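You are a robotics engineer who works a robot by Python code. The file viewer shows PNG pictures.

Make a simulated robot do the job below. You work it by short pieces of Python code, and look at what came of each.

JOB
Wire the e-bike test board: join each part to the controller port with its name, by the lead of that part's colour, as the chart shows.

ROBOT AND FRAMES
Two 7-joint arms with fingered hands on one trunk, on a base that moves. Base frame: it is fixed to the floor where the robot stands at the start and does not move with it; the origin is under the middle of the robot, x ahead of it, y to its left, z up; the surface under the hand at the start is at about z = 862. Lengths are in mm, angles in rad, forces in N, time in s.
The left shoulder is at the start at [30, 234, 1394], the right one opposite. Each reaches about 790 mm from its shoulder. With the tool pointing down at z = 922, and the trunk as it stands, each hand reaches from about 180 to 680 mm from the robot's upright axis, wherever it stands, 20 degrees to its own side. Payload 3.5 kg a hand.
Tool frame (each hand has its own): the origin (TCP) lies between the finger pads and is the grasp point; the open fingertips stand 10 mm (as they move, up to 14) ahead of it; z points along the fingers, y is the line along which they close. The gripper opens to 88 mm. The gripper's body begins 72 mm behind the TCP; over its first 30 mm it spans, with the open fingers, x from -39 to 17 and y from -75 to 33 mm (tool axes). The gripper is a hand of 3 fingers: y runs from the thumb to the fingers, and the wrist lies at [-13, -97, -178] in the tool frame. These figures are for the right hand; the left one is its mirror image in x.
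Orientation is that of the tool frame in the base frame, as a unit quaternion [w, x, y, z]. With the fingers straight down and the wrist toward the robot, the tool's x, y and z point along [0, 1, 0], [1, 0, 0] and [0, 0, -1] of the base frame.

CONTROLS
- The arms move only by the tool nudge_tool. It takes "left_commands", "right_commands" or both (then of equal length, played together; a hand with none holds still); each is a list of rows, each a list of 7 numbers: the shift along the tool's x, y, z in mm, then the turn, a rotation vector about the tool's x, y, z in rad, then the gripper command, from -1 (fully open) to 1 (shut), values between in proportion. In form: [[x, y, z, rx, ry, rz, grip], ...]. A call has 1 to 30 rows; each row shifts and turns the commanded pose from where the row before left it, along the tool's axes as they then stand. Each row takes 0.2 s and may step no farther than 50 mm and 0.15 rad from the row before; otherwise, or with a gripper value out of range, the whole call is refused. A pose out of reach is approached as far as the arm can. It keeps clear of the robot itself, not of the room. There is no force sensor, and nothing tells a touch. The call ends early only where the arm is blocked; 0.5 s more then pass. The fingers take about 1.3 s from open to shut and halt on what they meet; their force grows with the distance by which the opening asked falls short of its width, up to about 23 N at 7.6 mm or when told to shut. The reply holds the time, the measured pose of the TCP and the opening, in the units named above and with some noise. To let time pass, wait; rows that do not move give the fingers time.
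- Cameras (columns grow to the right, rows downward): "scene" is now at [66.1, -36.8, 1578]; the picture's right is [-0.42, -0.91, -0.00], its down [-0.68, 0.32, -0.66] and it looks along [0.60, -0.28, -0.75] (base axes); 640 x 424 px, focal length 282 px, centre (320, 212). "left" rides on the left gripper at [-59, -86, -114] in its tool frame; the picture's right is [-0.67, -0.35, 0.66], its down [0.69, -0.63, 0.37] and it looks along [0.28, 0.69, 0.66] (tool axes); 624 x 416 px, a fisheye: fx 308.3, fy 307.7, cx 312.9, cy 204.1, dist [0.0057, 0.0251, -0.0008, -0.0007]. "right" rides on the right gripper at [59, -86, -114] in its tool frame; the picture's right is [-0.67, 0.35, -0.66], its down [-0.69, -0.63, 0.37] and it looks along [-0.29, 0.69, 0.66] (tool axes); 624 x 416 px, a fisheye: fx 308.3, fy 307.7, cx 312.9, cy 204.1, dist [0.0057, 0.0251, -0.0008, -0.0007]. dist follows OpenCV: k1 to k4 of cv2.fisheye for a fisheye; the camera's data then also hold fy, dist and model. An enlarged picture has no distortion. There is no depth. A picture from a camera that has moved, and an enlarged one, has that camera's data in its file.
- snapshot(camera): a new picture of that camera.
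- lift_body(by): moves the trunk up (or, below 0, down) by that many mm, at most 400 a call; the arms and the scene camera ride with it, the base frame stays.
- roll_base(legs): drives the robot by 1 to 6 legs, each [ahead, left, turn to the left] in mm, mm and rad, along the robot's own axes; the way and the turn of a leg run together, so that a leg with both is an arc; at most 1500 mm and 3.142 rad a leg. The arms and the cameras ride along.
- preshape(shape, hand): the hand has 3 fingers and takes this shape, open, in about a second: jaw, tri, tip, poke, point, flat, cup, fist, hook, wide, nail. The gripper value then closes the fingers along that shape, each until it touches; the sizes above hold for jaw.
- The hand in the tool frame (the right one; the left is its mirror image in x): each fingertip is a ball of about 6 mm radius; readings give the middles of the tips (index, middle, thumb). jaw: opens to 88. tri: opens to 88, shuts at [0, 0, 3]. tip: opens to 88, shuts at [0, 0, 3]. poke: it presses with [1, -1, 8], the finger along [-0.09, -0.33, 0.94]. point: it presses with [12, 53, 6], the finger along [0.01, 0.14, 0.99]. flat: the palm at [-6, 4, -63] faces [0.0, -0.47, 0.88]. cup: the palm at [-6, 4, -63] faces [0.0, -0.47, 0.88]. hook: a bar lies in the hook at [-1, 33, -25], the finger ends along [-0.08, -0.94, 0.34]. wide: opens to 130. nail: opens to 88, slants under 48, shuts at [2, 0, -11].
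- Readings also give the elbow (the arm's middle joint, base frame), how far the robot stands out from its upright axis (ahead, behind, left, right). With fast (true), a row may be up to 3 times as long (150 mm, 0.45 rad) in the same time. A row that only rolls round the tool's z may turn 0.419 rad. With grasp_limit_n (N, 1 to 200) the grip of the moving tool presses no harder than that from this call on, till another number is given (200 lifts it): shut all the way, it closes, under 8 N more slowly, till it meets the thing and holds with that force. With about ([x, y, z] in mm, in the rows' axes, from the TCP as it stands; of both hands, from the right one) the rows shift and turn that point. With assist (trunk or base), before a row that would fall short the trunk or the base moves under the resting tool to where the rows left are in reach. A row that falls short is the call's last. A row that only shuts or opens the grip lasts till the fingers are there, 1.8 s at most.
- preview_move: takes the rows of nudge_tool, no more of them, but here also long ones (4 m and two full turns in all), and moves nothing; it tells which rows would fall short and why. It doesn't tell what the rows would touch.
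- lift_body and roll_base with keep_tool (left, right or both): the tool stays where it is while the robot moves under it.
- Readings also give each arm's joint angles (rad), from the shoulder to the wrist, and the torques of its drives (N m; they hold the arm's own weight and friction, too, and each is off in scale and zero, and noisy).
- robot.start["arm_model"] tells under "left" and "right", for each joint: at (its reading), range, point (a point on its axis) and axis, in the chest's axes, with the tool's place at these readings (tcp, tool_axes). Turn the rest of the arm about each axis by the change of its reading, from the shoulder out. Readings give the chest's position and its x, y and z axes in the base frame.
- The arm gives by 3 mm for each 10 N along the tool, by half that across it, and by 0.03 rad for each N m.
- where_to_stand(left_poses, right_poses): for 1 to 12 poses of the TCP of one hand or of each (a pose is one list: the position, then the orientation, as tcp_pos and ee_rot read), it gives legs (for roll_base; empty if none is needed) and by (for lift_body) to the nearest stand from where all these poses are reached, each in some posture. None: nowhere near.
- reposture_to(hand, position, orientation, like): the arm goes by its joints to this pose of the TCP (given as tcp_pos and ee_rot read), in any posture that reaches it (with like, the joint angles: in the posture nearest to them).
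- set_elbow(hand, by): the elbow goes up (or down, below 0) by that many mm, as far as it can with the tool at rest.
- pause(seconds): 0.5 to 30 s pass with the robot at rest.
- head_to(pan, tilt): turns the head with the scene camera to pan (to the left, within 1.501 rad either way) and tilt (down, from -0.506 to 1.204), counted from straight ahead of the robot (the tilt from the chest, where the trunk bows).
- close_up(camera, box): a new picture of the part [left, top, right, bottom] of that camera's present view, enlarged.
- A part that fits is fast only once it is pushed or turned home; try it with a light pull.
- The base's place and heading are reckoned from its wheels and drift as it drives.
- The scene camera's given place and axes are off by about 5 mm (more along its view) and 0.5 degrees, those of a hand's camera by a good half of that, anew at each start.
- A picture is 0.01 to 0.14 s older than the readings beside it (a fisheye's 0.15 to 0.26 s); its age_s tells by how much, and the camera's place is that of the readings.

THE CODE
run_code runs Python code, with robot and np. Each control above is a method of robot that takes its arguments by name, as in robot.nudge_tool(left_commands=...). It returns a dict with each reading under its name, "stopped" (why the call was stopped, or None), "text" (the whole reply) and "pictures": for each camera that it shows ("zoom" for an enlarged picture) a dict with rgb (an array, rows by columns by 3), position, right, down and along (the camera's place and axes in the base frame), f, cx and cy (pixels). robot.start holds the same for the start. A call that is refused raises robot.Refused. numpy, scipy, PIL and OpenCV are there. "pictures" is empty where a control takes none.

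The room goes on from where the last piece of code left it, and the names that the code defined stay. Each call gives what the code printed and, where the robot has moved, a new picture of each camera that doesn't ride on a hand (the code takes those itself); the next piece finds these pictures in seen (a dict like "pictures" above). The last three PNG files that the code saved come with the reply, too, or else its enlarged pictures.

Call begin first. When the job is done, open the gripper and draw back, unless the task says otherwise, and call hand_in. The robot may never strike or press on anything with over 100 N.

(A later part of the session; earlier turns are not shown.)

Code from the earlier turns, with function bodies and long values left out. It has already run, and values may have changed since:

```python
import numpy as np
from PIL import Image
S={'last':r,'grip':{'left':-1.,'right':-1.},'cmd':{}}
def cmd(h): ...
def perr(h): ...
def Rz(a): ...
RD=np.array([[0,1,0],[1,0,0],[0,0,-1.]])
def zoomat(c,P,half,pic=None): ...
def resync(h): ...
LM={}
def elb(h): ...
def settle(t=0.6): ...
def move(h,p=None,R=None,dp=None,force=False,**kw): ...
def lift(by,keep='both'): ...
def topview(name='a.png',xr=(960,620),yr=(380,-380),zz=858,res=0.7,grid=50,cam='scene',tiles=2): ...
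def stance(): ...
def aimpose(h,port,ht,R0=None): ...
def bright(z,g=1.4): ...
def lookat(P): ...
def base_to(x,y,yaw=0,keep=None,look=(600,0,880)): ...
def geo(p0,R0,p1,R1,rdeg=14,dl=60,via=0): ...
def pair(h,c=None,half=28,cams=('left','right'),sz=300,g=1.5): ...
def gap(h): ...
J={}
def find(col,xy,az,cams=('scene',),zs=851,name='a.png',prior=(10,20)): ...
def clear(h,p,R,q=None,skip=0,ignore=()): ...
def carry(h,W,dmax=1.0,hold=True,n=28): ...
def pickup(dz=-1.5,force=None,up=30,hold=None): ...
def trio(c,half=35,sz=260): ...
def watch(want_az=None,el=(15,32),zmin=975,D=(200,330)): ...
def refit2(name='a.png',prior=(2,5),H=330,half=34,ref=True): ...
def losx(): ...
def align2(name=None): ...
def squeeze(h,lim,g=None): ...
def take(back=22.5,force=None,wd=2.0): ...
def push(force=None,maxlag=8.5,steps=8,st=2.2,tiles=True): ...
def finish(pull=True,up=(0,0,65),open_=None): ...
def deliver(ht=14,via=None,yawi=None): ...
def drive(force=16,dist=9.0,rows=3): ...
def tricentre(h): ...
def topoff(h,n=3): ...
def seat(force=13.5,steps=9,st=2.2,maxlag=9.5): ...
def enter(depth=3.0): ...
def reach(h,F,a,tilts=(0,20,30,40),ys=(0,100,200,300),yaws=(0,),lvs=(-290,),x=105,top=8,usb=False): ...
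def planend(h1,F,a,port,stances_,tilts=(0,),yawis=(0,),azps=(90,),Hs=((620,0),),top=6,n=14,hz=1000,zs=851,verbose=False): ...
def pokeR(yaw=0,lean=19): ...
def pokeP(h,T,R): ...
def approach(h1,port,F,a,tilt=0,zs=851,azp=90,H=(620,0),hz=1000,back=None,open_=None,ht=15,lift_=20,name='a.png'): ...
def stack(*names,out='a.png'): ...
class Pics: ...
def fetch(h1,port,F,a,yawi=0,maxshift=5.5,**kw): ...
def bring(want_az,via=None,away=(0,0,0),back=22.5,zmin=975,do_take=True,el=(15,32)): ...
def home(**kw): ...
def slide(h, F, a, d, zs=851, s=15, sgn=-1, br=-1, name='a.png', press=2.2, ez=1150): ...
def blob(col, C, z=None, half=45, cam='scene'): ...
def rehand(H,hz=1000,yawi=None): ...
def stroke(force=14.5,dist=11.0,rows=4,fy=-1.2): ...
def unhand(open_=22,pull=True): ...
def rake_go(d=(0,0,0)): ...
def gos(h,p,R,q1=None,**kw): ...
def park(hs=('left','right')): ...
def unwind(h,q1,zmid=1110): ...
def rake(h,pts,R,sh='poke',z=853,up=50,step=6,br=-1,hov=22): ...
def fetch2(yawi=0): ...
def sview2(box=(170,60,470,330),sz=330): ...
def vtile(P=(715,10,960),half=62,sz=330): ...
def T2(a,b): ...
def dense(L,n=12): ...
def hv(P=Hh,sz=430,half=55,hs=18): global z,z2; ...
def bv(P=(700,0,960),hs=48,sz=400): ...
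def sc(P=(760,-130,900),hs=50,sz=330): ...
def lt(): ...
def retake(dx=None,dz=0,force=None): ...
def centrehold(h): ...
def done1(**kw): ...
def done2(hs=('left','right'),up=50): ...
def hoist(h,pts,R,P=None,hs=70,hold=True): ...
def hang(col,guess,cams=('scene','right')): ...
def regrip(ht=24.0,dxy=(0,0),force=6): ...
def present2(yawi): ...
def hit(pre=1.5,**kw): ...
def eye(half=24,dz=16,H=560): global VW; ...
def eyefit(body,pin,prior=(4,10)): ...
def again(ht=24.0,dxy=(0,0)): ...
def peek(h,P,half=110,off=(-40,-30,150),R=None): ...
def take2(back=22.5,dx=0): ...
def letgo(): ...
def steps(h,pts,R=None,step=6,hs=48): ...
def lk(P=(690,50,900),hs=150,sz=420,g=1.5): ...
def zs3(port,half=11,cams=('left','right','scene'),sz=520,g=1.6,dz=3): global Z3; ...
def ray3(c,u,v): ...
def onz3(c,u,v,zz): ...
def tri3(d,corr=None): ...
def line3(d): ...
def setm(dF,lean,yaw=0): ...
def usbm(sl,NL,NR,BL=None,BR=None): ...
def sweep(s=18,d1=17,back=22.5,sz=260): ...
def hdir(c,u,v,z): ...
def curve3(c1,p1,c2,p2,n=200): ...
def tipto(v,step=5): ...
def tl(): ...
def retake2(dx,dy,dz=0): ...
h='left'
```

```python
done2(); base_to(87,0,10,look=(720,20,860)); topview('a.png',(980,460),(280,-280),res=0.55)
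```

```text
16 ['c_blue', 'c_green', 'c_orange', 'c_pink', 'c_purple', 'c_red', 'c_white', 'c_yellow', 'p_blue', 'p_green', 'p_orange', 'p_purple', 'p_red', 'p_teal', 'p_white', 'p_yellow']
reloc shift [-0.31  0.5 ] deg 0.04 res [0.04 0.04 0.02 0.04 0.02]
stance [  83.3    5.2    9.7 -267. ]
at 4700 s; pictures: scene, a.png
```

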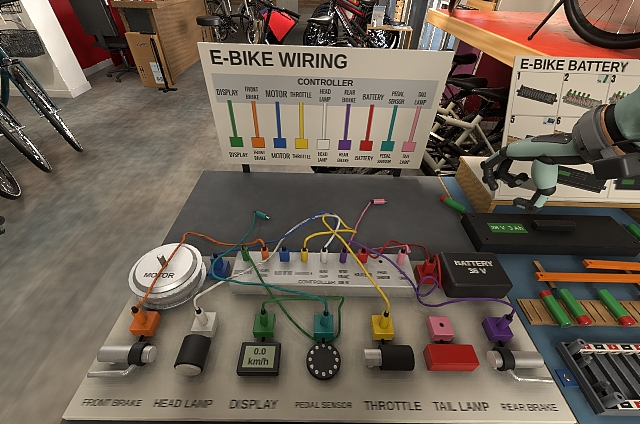

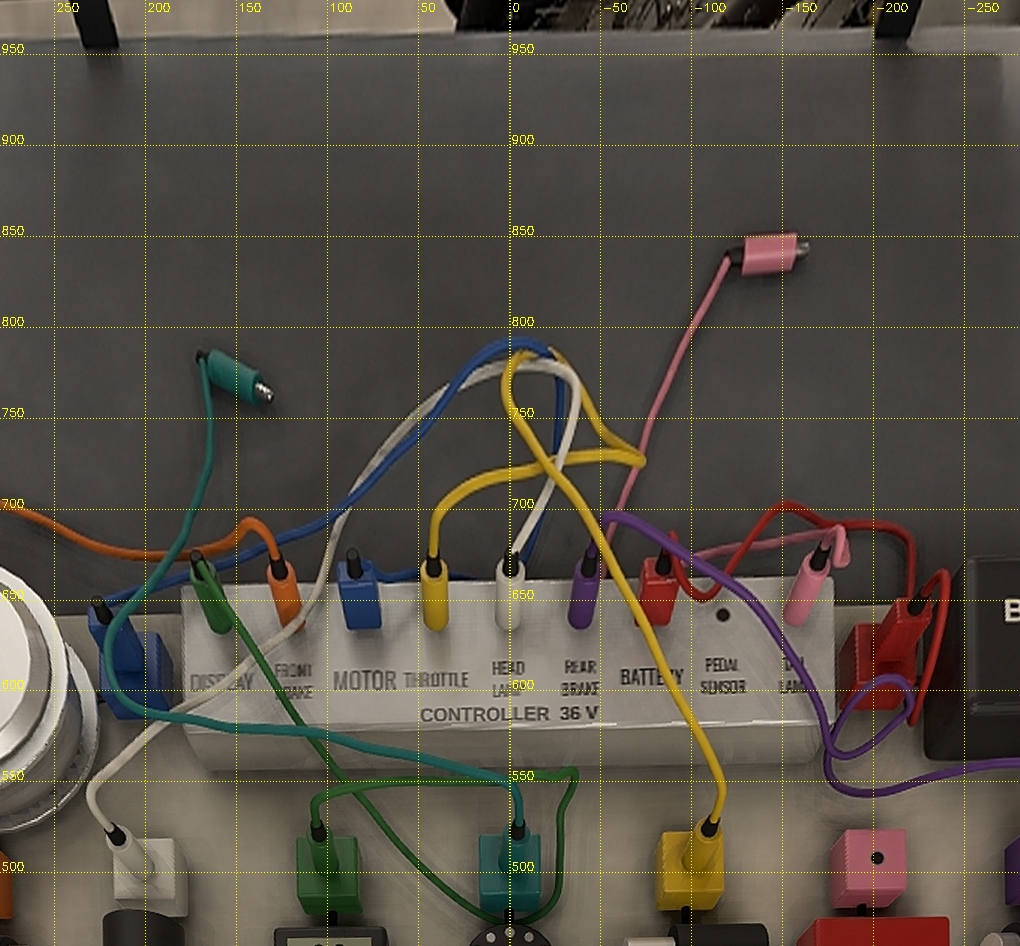

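```python
F,a,w=find('teal',(773,150),-122,name='b.png')
planend('right',F,a,'c_teal',[(87,0,10,-270),(87,0,25,-270),(87,-60,25,-270),(87,-40,15,-270),(87,-80,15,-270),(87,40,15,-270)],tilts=(0,),yawis=(-30,0),azps=(105,),Hs=((650,-10),(650,40)),hz=1060,top=8)
```

```text
teal front [766.89 140.53 857.8 ] az -118.6 el -0.0 w [ 0.88 -0.48  0.  ]
6 bad 
2.6 (87, 40, 15, -270) tilt 0 azp 105 (650, 40) yawi -30 1.4 1.2 [ 0.8 -1.9  1.3 -1.8] [-1.4  0.3 -2. ] [ 1.7  1.3 -1.   2.3] [ 1.1  1.5 -1.2  1.2]
2.9 (87, 40, 15, -270) tilt 0 azp 105 (650, -10) yawi -30 1.8 1.1 [ 0.8 -2.2  1.5 -1.8] [-1.3  0.4 -2.3] [ 1.6  1.3 -1.   2.4] [ 1.1  1.5 -1.2  1.2]
3.5 (87, 0, 25, -270) tilt 0 azp 105 (650, 40) yawi -30 1.3 2.2 [ 1.  -1.9  1.4 -1.6] [-1.8  0.4 -1.6] [ 1.5  1.4 -0.8  2. ] [ 1.   1.6 -1.1  1. ]
3.7 (87, 0, 25, -270) tilt 0 azp 105 (650, -10) yawi -30 1.5 2.2 [ 1.  -1.9  1.4 -1.6] [-1.6  0.5 -2. ] [ 1.5  1.4 -0.9  2.1] [ 1.   1.6 -1.1  1. ]
3.9 (87, -60, 25, -270) tilt 0 azp 105 (650, 40) yawi -30 3.1 0.8 [ 0.4 -2.1  1.5 -2. ] [-2.1  0.5 -1.4] [ 1.6  1.5 -0.8  1.9] [ 1.2  1.5 -1.1  1. ]
4.0 (87, -60, 25, -270) tilt 0 azp 105 (650, -10) yawi -30 3.1 0.8 [ 0.4 -1.8  1.5 -1.9] [-1.9  0.4 -1.6] [ 1.5  1.4 -0.8  2. ] [ 1.2  1.5 -1.1  1. ]
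4.0 (87, -60, 25, -270) tilt 0 azp 105 (650, 40) yawi 0 3.1 0.9 [ 0.4 -2.1  1.5 -2. ] [-2.1  0.5 -1.4] [ 1.6  1.5 -0.8  1.9] [ 1.1  1.5 -1.5  1.7]
4.1 (87, -60, 25, -270) tilt 0 azp 105 (650, -10) yawi 0 3.1 1.0 [ 0.4 -1.8  1.5 -1.9] [-1.9  0.4 -1.6] [ 1.5  1.4 -0.8  2. ] [ 1.1  1.5 -1.5  1.7]
at 4700 s; pictures: b.png
```

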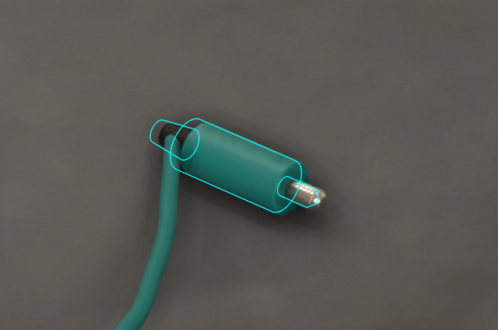

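```python
base_to(87,40,15,look=(760,120,860)); F,a,w=find('teal',(773,152),-119,prior=(4,8),name='b.png')
sft=approach('right','c_teal',F,a,tilt=0,azp=105,H=(650,30),hz=1065); h='right'; print(elb(h) if callable(elb) else '')
Image.fromarray(np.hstack([pair(h,c=F,half=35,cams=(h,),sz=400,g=1.5),pair(h,c=F,half=35,cams=('scene',),sz=400,g=1.5)])).save('b.png')
```

```text
reloc shift [-0.08 -0.03] deg -0.01 res [0.01 0.04 0.04 0.03 0.03]
stance [  86.9   34.1   15.  -267. ]
teal front [766.59 139.86 857.8 ] az -118.6 el 0.0 w [ 0.88 -0.48 -0.  ]
clear [('plug_c_green', 57), ('plug_c_orange', 62), ('ctrl', 62)] q [ 1.9  0.3 -2.   0.7 -2.   1.4 -1.8]
teal front [766.89 137.48 857.77] az -120.4 el -0.1 w [ 0.86 -0.51 -0.  ]
shift [ 0.3 -2.4 -0. ] score 116
[ 505.97  -30.76 1138.5 ]
at 4719 s; pictures: scene, a.png, b.png
```

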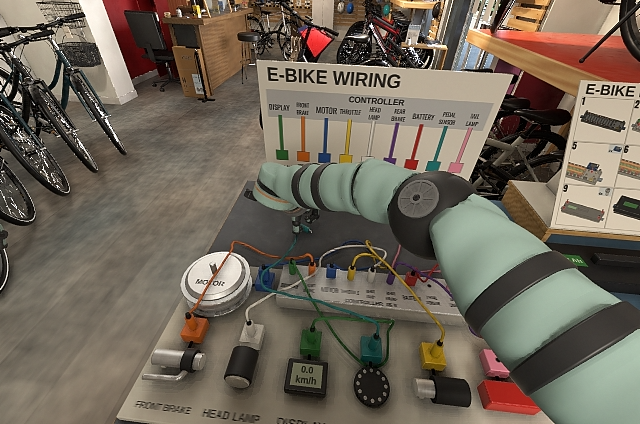

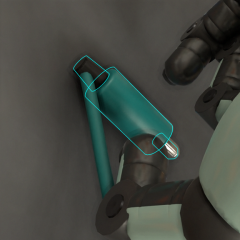

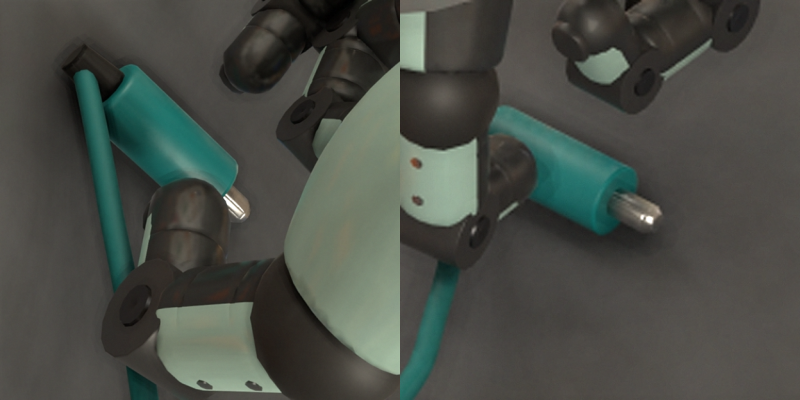

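```python
ok=pickup(); print(ok); Image.open('a.png').save('b.png')
if ok:
    T=[]
    for v in ([755,145,960.],[720,130,1030.],[680,90,1075.]):
        carry(h,geo(*cmd(h),np.array(v),cmd(h)[1],dl=35)); settle(0.5); T.append(sc((620,120,950),75,330))
    Image.fromarray(np.hstack(T)).save('a.png'); print(gap(h))
```

```text
tips z [857.2 885.1 857. ] gap 20.2 [[2.8, 8.3, -9.5], [-7.1, -0.7, -50.4], [1.3, -11.9, -12.0]]
True
20.200000000000003
at 4736 s; pictures: scene, b.png, a.png
```

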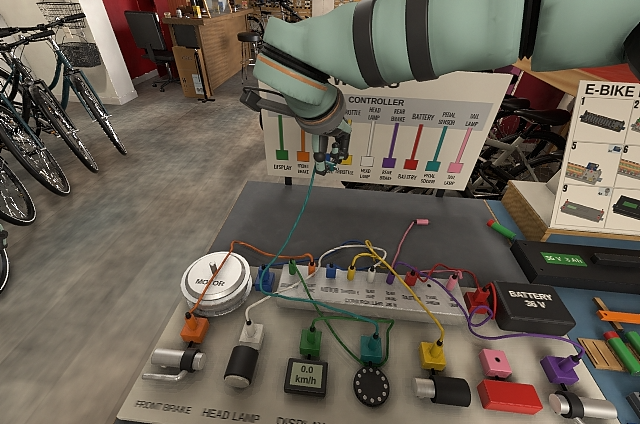

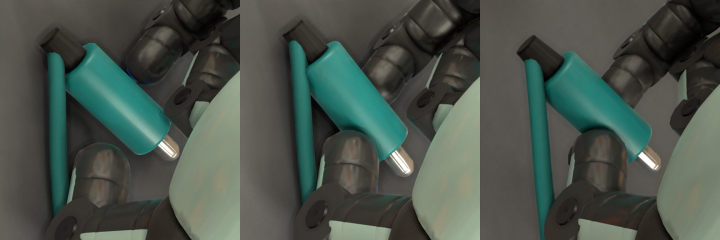

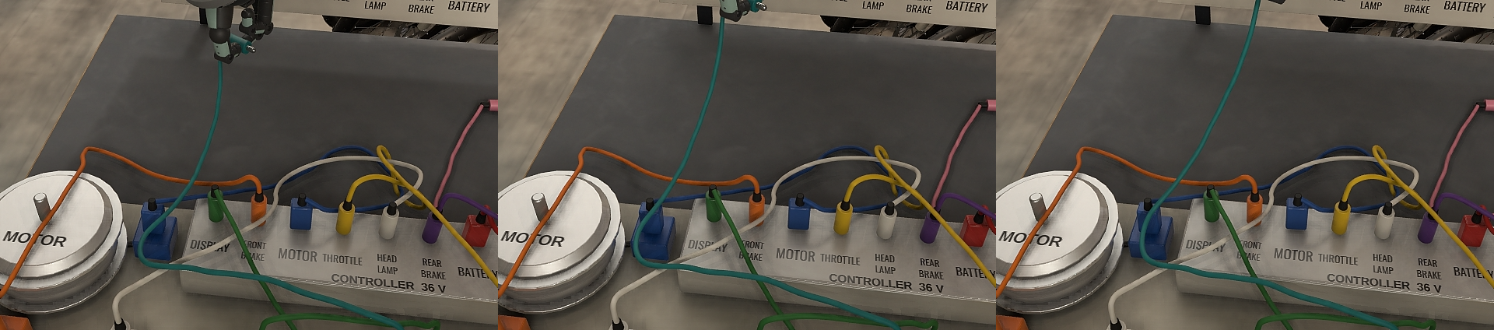

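```python
present2(-30); F,a,w=J['seen']; Image.fromarray(trio(F-25*a,sz=400,half=45)).save('a.png')
```

```text
held [ -7.7  -2.5 -11.3] [-1.    0.01 -0.03] | a [ 0.19 -0.7  -0.69] tip-port [ 43.7  14.  155.5]  ties [None, None]
pinch 9.8 behind front, outward -0.2, pivot -1.9 deg, gap 20.2
take posture [ 1.6  0.5 -0.9  1.7  1.3 -1.4  2.2] [('plug_c_yellow', 132), ('plug_c_white', 134), ('plug_c_blue', 135)]
h2 camera says [ 1.1 -0.2 -1. ] [0.05 0.01 0.  ]
at 4752 s; pictures: scene, c.png, a.png
```

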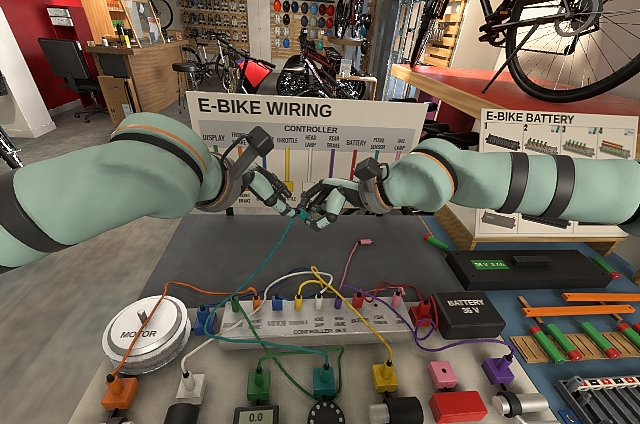

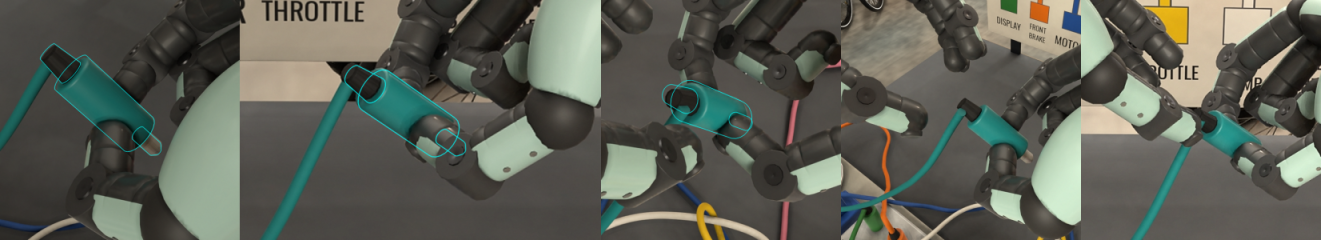

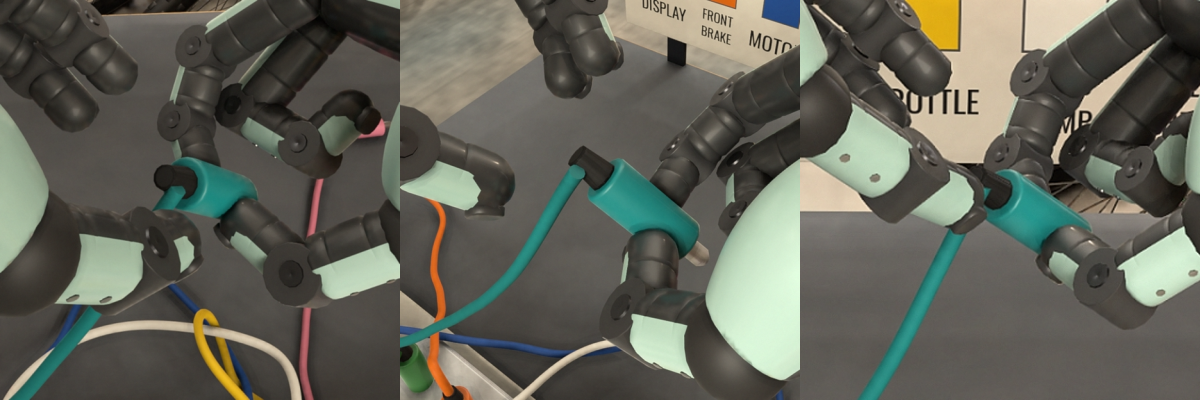

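```python
take2(back=22); F,a,w=J['seen']; Image.fromarray(trio(F-18*a,sz=380)).save('a.png')
```

```text
[[-8.2, 6.0, 3.8], [7.1, 5.9, 2.9], [-0.2, -11.7, 2.6]] gap 17.6 w 1.7
centre [-0.6 -1.2  3.1]
at 4758 s; pictures: scene, b.png, a.png
```

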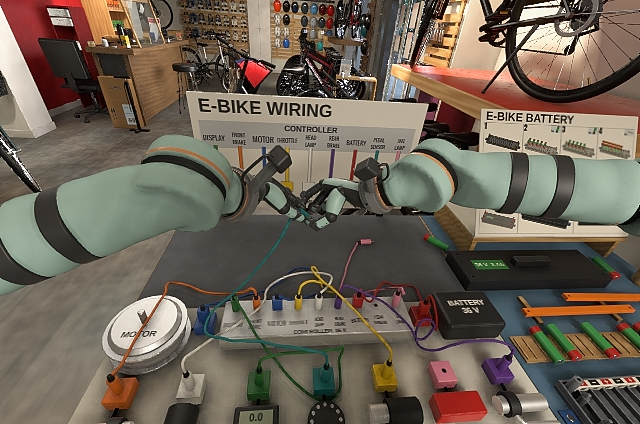

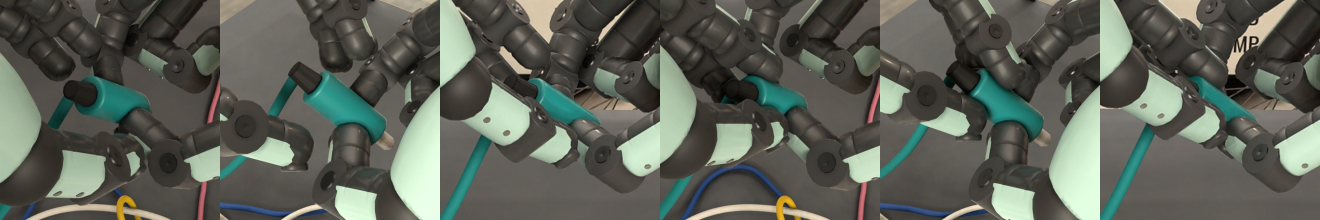

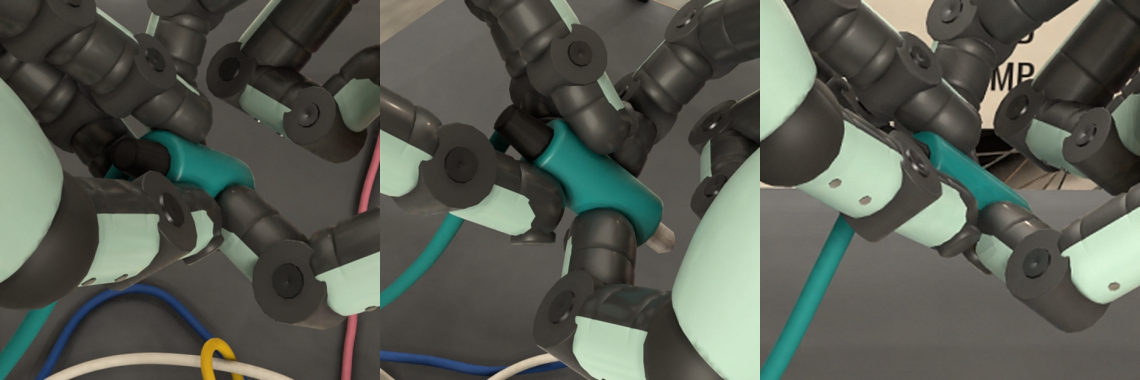

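```python
h='left'; port='c_teal'; letgo(); print(gap(h),S['last']['left_fingertips']); park(('right',))
base_to(87,-60,10,keep='left',look=(607,-80,920)); resync('left'); resync('right')
P,R=aimpose(h,LM[port],14,Rz(-30)@RD); print(P,'clear',clear(h,P-[0,0,29],R,skip=25,ignore=(port,'ctrl')))
carry(h,geo(*cmd(h),P+[8,0,95],R,rdeg=16,dl=30)); J['ref']=None
carry(h,geo(*cmd(h),P+[6,0,30],R,dl=25)); carry(h,geo(*cmd(h),P,R,dl=15)); settle(0.5)
watch(want_az=240,zmin=985,el=(20,36)); lookat(LM[port]); refit2(prior=(4,10),H=330); print(S['last']['left_fingertips']); Image.fromarray(np.array(bright(zoomat('right',[600,-90,930],100),1.4))).save('b.png')
```

```text
held [ 1.2  0.3 27.6] [0.07 0.01 1.  ] | a [ 0.18 -0.65 -0.74] tip-port [ 43.4  14.8 151.5]  ties [None, None]
17.8 [[-9.2, 5.7, 4.2], [6.6, 6.1, 2.9], [0.2, -11.9, 3.1]]
reloc shift [-0.53  0.23] deg -0.02 res [0.13 0.08 0.1  0.06 0.06]
stance [  87.7  -58.2   10.2 -271. ]
[ 609.99 -104.7   948.42] clear [('plug_c_red', 8), ('plug_c_pink', 13), ('plug_c_purple', 40)]
observer right [ 681. -200. 1013.] view from [-0.33 -0.77  0.54] dist 206 38
posture differs [ 1.14  1.91 -0.88  2.15  2.04 -0.46  0.02] [ 1.54  1.91 -1.3   2.15  2.05 -0.46 -0.01]
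Traceback (most recent call last):
  File "code547", line 6, in <module>
    watch(want_az=240,zmin=985,el=(20,36)); lookat(LM[port]); refit2(prior=(4,10),H=330); print(S['last']['left_fingertips']); Image.fromarray(np.array(bright(zoomat('right',[600,-90,930],100),1.4))).save('b.png')
    ~~~~~^^^^^^^^^^^^^^^^^^^^^^^^^^^^^^^^^
  File "code185", line 15, in watch
    assert ob and go(h1,ob[0],ob[1],q1=ob[2],quiet=True); S['cams']=(h2,h1); BIAS.clear()
           ^^^^^^^^^^^^^^^^^^^^^^^^^^^^^^^^^^^^^^^^^^^^^
AssertionError
at 4790 s; pictures: scene, 9503_zoom.png, 9504_zoom.png, 9505_zoom.png
```

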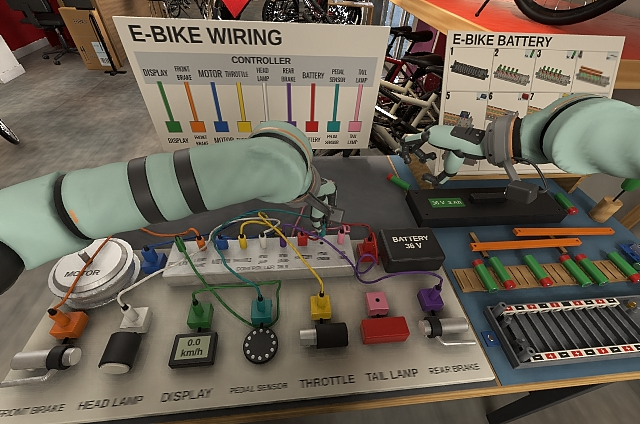

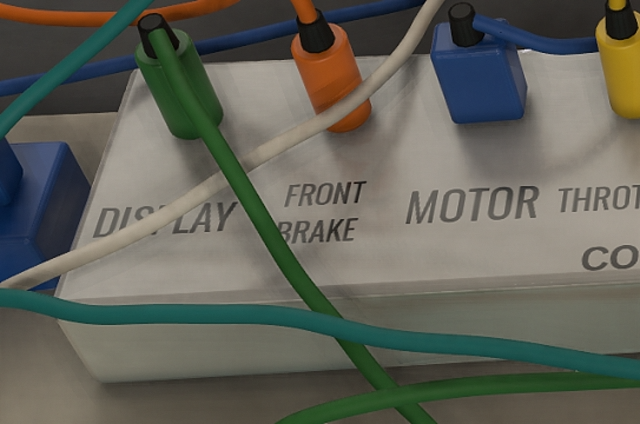

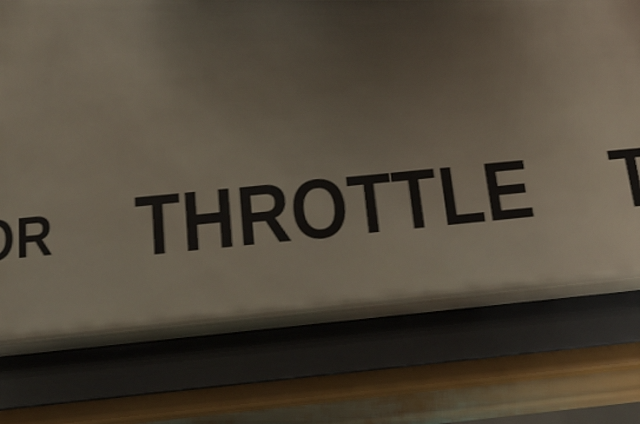

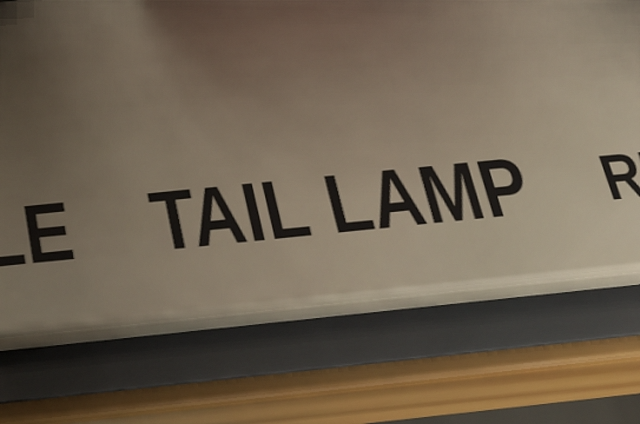

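```python
resync('right'); watch(want_az=235,zmin=990,el=(22,38),D=(215,330)); lookat(LM[port]); refit2(prior=(4,10),H=330); print(S['last']['left_fingertips']); Image.fromarray(np.array(bright(zoomat('right',[600,-90,930],100),1.4))).save('b.png')
```

```text
observer right [ 669. -218.  996.] view from [-0.34 -0.76  0.55] dist 227 44
held [ 1.1  0.  24.1] [ 0.05 -0.02  1.  ] | lean [-2.3 -0.3] tip-port [-1.1  1.7 17.1]  ties [None, [0.7, 0.1, 0.6]]
[[-7.9, 5.5, 3.8], [7.5, 6.0, 3.2], [1.5, -11.2, 2.8]]
at 4794 s; pictures: scene, a.png, b.png
```

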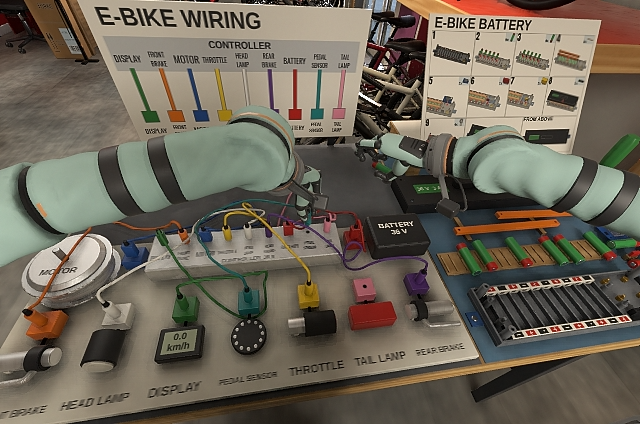

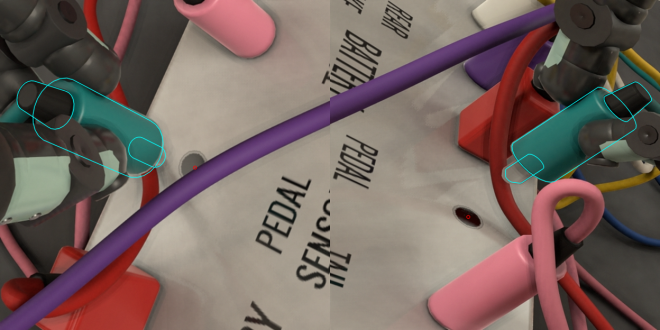

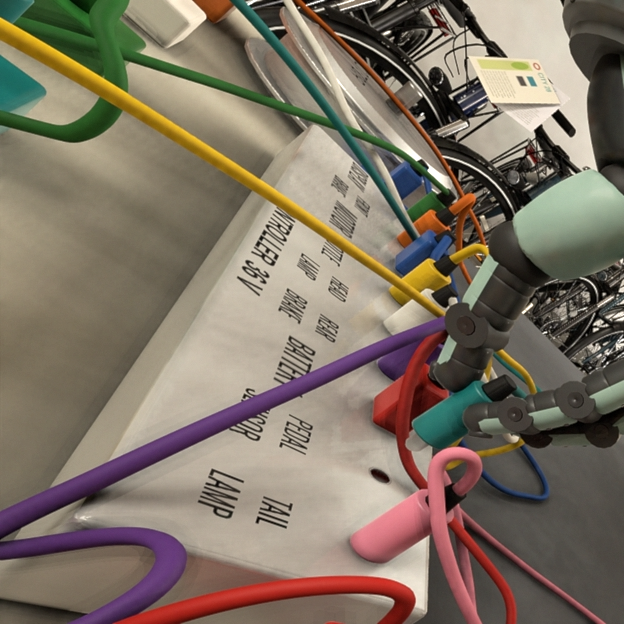

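```python
align2('b.png'); zs3(port,half=22,dz=6,cams=('left','right'),sz=560,g=1.6); print(S['last']['left_fingertips'])
```

```text
left at [ 609.12 -105.47  937.2 ] w 3.3 q [ 1.7   0.42 -1.2   1.6   1.43 -1.37  1.31] elbow [ 436.  235. 1097.]
held [ 1.1 -0.5 24.6] [ 0.05 -0.02  1.  ] | lean [-0.2 -0.1] tip-port [-0.1 -0.   6. ]  ties [None, [0.6, 0.1, 0.5]]
left at [ 609.47 -105.87  934.1 ] w 3.3 q [ 1.69  0.41 -1.21  1.6   1.42 -1.37  1.31] elbow [ 436.  232. 1098.]
held [ 1.5 -1.6 24.4] [ 0.05 -0.02  1.  ] | lean [-0.3  0. ] tip-port [ 0.4 -0.3  2.1]  ties [None, None]
[[-7.9, 5.5, 3.8], [7.5, 6.0, 3.2], [1.5, -11.2, 2.8]]
at 4797 s; pictures: scene, b.png, a.png
```

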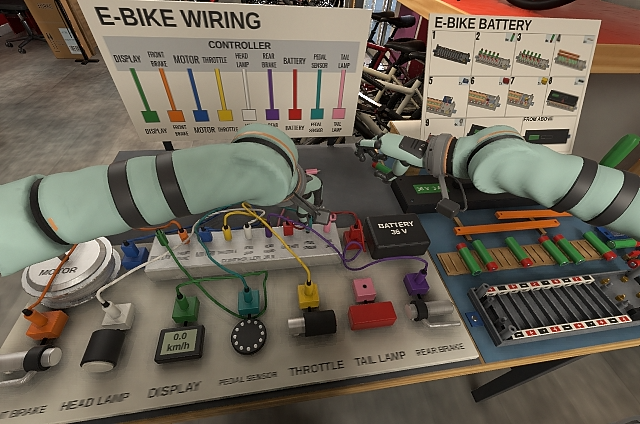

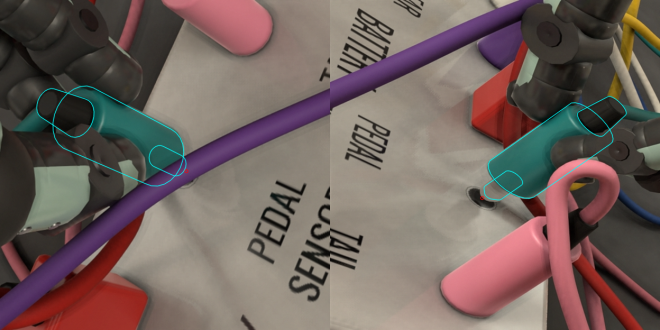

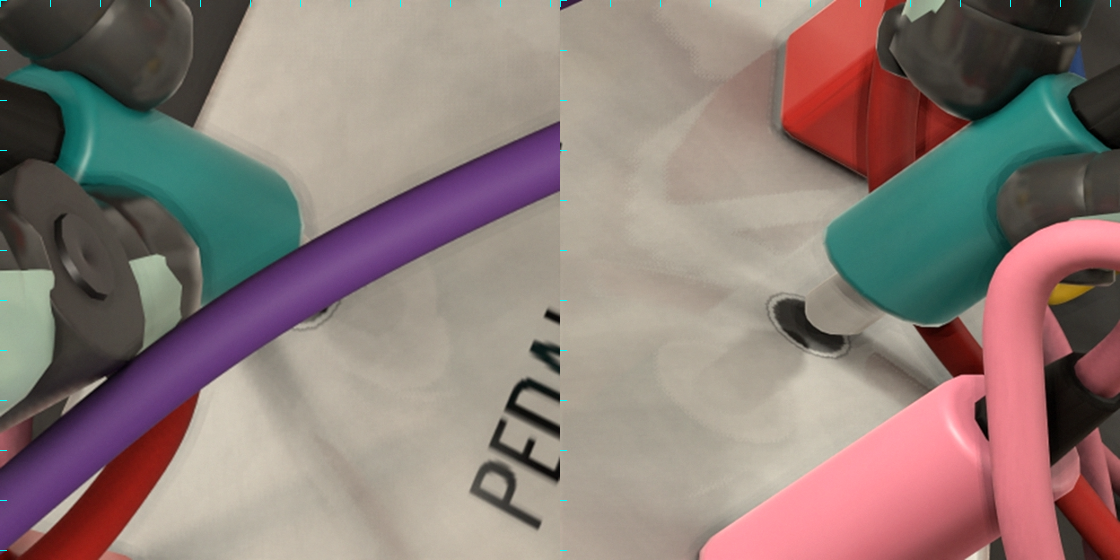

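```python
enter(3.0); print(J['lag0'],S['last']['left_fingertips']); zs3(port,half=12,dz=4,cams=('left','right'),sz=480,g=1.6)
```

```text
entered: lag [-0.06  0.09  0.73]
-0.20086236722443118 [[-7.9, 5.5, 3.8], [8.8, 7.1, 2.5], [1.5, -11.2, 2.8]]
at 4798 s; pictures: scene, a.png
```

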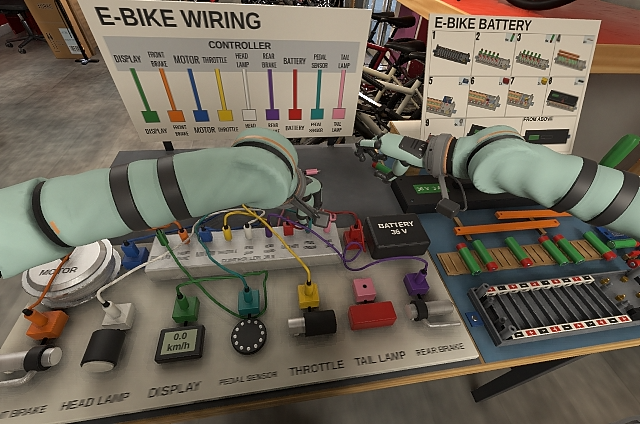

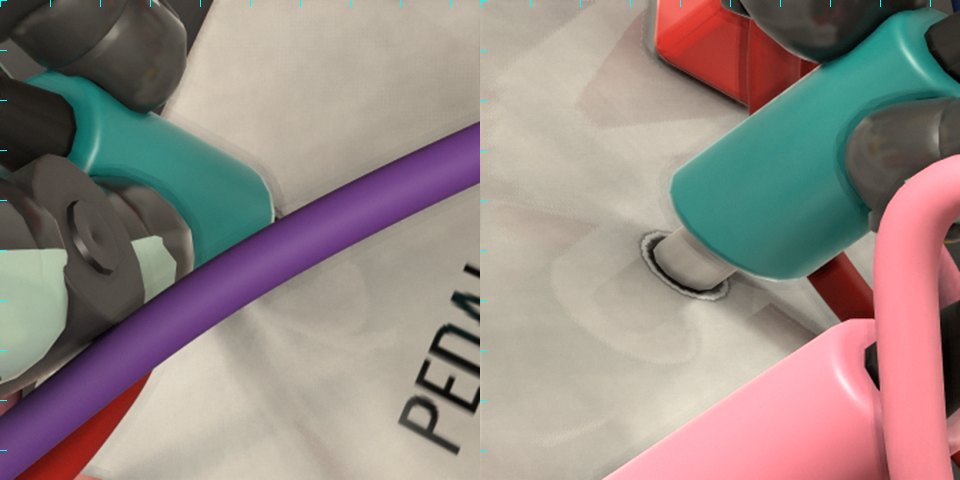

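```python
hit(pre=1.8,force=13.5)
```

```text
height 22.9 lag 5.0 top [1.9 2.4] [[-7.3, 3.1, 3.4], [8.6, 8.2, 3.6], [1.1, -8.2, 0.4]]
at 4800 s; pictures: scene, a.png
```

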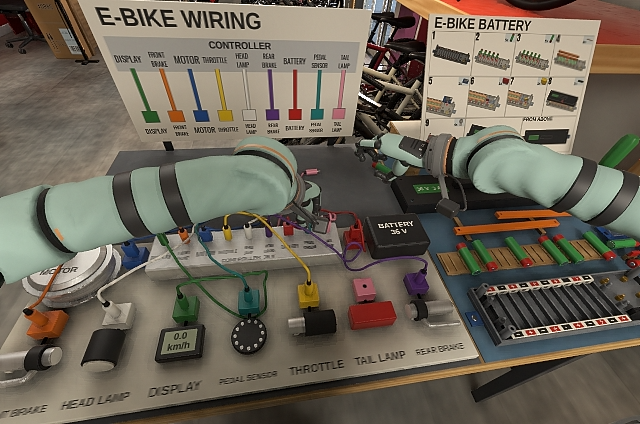

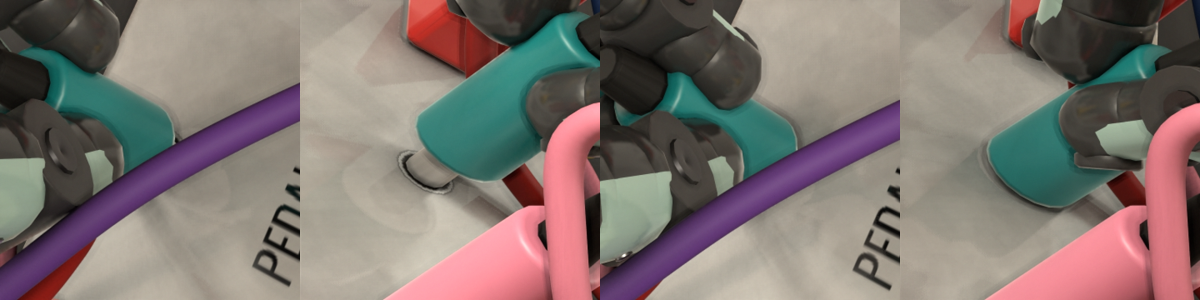

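```python
again()
```

```text
regrip [[-6.9, 7.4, 4.3], [6.8, 6.5, 3.0], [0.0, -12.4, 2.9]] [-0.6 -1.5  3.4] gap 19.4
['22.6/0.8', '22.4/2.8', '22.4/5.0', '20.0/4.8', '19.5/6.5'] [[-7.8, 6.9, 2.4], [8.4, 4.5, 1.6], [0.3, -9.9, 2.2]]
at 4813 s; pictures: scene, a.png
```

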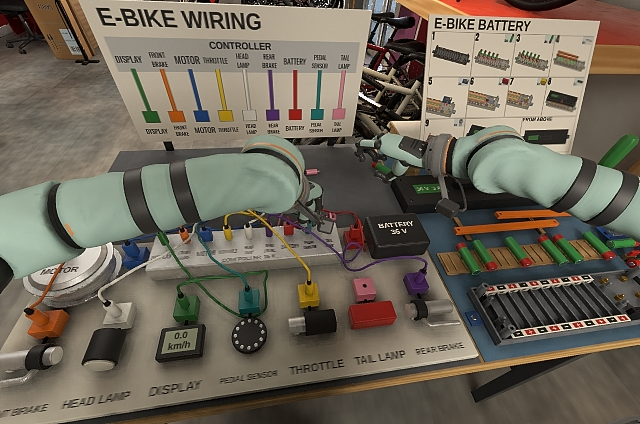

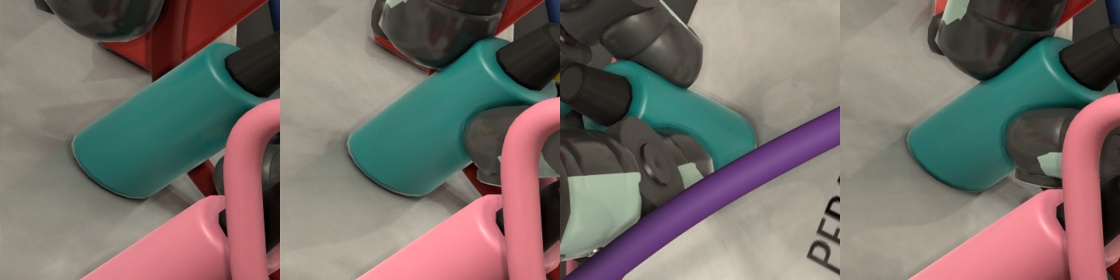

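```python
done1(); Image.fromarray(np.array(bright(zoomat('right',[607,-90,960],75),1.5))).save('b.png'); print(S['last']['left_fingertips'])
```

```text
pull lag 0.2
front over the socket -0.9, off [-0.3  0.2] lean [0.5 2.6]
d -0.9432351360181883
[[-6.3, 26.9, 4.0], [6.8, 27.1, 2.8], [-0.1, -27.4, 3.2]]
at 4821 s; pictures: scene, a.png, b.png
```

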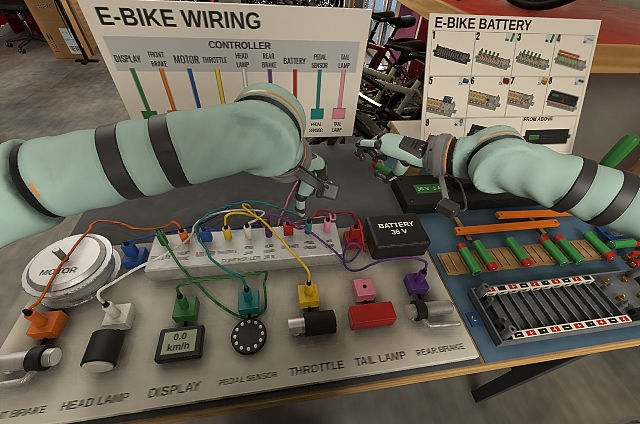

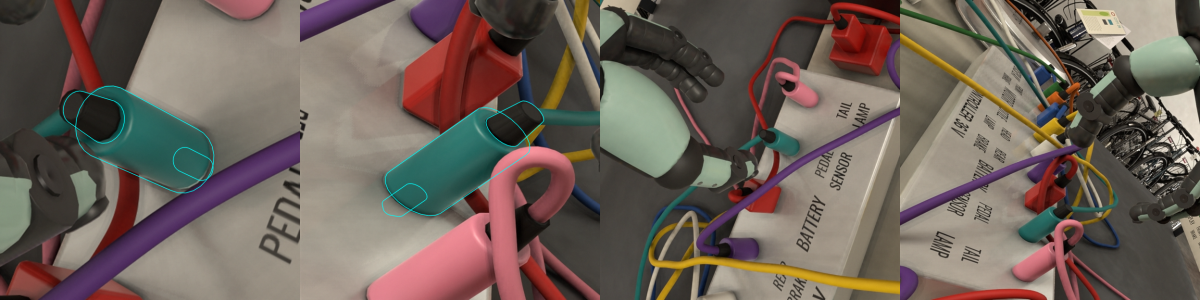

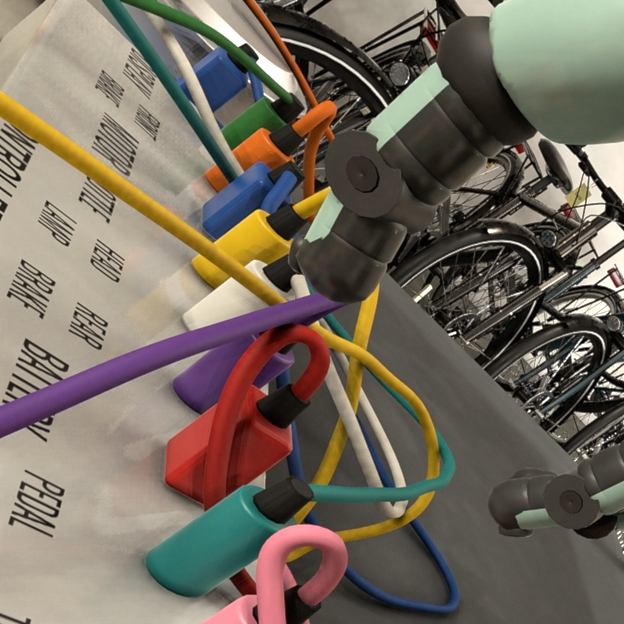

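```python
done2(); lookat((700,-100,860)); topview('a.png',(920,440),(160,-340),res=0.5)
```

```text
17 ['c_blue', 'c_green', 'c_orange', 'c_pink', 'c_purple', 'c_red', 'c_teal', 'c_white', 'c_yellow', 'p_blue', 'p_green', 'p_orange', 'p_purple', 'p_red', 'p_teal', 'p_white', 'p_yellow']
at 4834 s; pictures: scene, a.png
```

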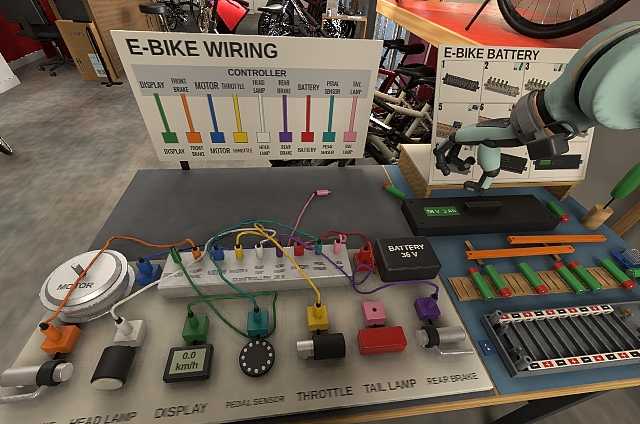

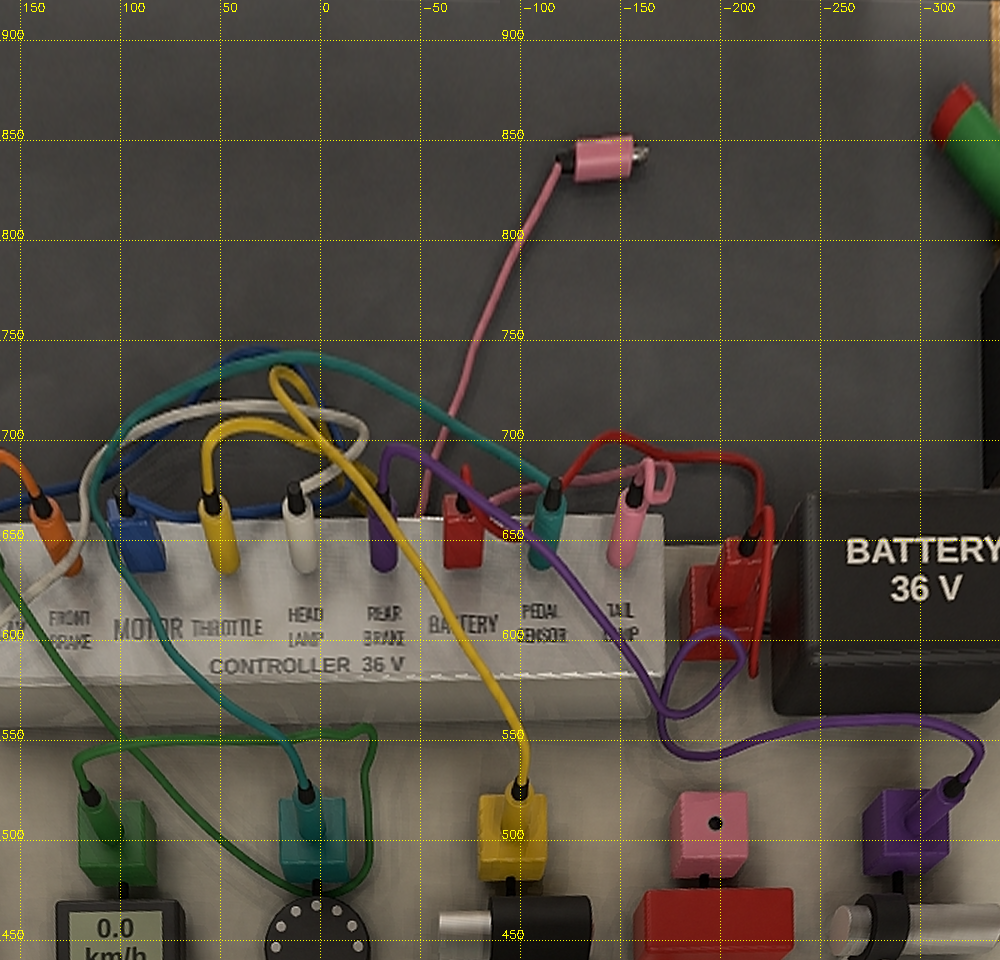

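```python
F,a,w=find('pink',(840,-142),-87,name='b.png')
planend('right',F,a,'p_pink',[(50,-170,25,-275),(60,-170,25,-280),(70,-140,25,-280),(60,-200,25,-280),(70,-180,15,-280),(60,-120,15,-280)],tilts=(0,),yawis=(-30,),azps=(105,),Hs=((680,-170),(650,-150)),hz=1035,top=8)
```

```text
pink front [ 841.87 -154.75  857.86] az -85.7 el 0.2 w [ 1.    0.08 -0.  ]
0 bad 
1.2 (70, -140, 25, -280) tilt 0 azp 105 (650, -150) yawi -30 0.7 0.5 [ 1.2  1.5 -0.9  1.4] [ 1.8 -0.5  1.3] [ 1.4  1.4 -0.8  2.1] [ 1.7  1.4 -1.3  1.5]
1.3 (50, -170, 25, -275) tilt 0 azp 105 (680, -170) yawi -30 0.8 0.5 [ 1.   1.6 -0.9  1.3] [ 2.  -0.4  1. ] [ 1.1  1.7 -0.6  1.7] [ 1.7  1.4 -0.9  1.4]
1.3 (50, -170, 25, -275) tilt 0 azp 105 (650, -150) yawi -30 0.8 0.5 [ 1.   1.6 -0.9  1.3] [ 1.7 -0.4  1.4] [ 1.3  1.4 -0.8  1.9] [ 1.7  1.4 -1.3  1.4]
1.3 (60, -170, 25, -280) tilt 0 azp 105 (680, -170) yawi -30 0.8 0.5 [ 1.1  1.6 -0.9  1.4] [ 2.  -0.4  1.1] [ 1.2  1.5 -0.8  1.8] [ 1.7  1.4 -1.3  1.4]
1.3 (60, -170, 25, -280) tilt 0 azp 105 (650, -150) yawi -30 0.8 0.5 [ 1.1  1.6 -0.9  1.4] [ 1.7 -0.4  1.5] [ 1.4  1.4 -0.8  2. ] [ 1.7  1.4 -1.3  1.4]
1.3 (70, -140, 25, -280) tilt 0 azp 105 (680, -170) yawi -30 0.8 0.5 [ 1.2  1.5 -0.9  1.4] [ 2.1 -0.5  1. ] [ 1.2  1.6 -0.6  2. ] [ 1.7  1.4 -1.   1.6]
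1.3 (60, -200, 25, -280) tilt 0 azp 105 (680, -170) yawi -30 0.8 0.5 [ 1.   1.6 -0.9  1.4] [ 1.8 -0.4  1.3] [ 1.2  1.5 -0.8  1.8] [ 1.8  1.4 -1.3  1.4]
1.4 (60, -200, 25, -280) tilt 0 azp 105 (650, -150) yawi -30 0.9 0.5 [ 1.   1.5 -1.   1.4] [ 1.5 -0.5  1.6] [ 1.4  1.5 -0.8  1.9] [ 1.8  1.4 -1.3  1.4]
at 4834 s; pictures: b.png
```

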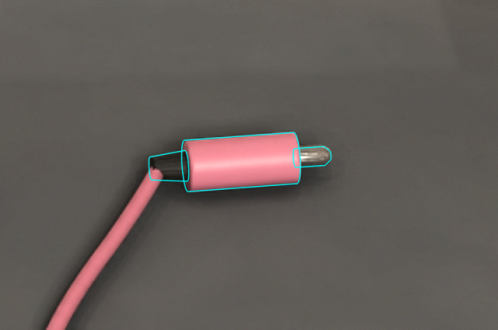

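```python
base_to(70,-140,25,look=(800,-140,860)); lift(-278-stance()[3]); lookat((800,-140,860)); F,a,w=find('pink',(841,-141),-86,prior=(4,8),name='b.png')
sft=approach('right','p_pink',F,a,tilt=0,azp=105,H=(665,-165),hz=1040); h='right'
```

```text
reloc shift [0.45 1.45] deg 0.15 res [0.02 0.05 0.01 0.08 0.05]
stance [  68.4 -137.4   24.7 -266. ]
lift None [-170.0, 284.0] False
pink front [ 841.8  -154.68  857.86] az -85.2 el 0.2 w [ 1.    0.08 -0.  ]
clear [('chart', 68), ('plug_c_pink', 102), ('plug_p_red', 108)] q [ 1.8  1.  -2.   1.2  1.6 -0.8  1.4]
pink front [ 840.1  -155.38  857.88] az -85.6 el 0.1 w [1.   0.08 0.  ]
shift [-1.7 -0.7  0. ] score 137
at 4851 s; pictures: scene, b.png, a.png
```

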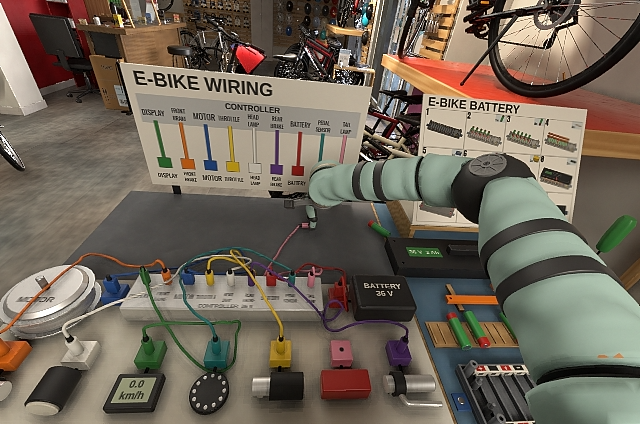

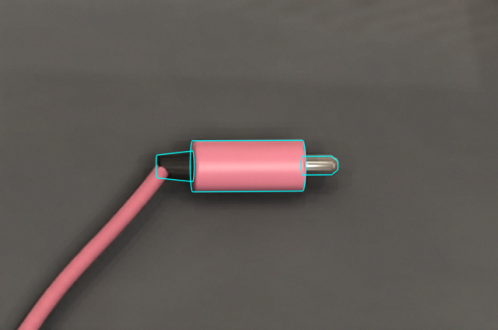

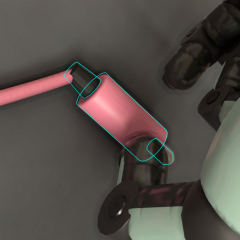

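```python
ok=pickup(); print(ok); Image.open('a.png').save('b.png')
if ok:
    T=[]
    for v in ([825,-200,920.],[810,-245,965.],[760,-230,1020.]):
        carry(h,geo(*cmd(h),np.array(v),cmd(h)[1],dl=30)); settle(0.5); T.append(sc((690,-130,900),55,330))
    Image.fromarray(np.hstack(T)).save('a.png'); print(gap(h))
```

```text
tips z [856.  885.  856.8] gap 19.5 [[3.6, 7.5, -10.6], [-6.8, -2.4, -49.8], [1.4, -12.0, -11.6]]
True
18.4
at 4867 s; pictures: scene, b.png, a.png
```

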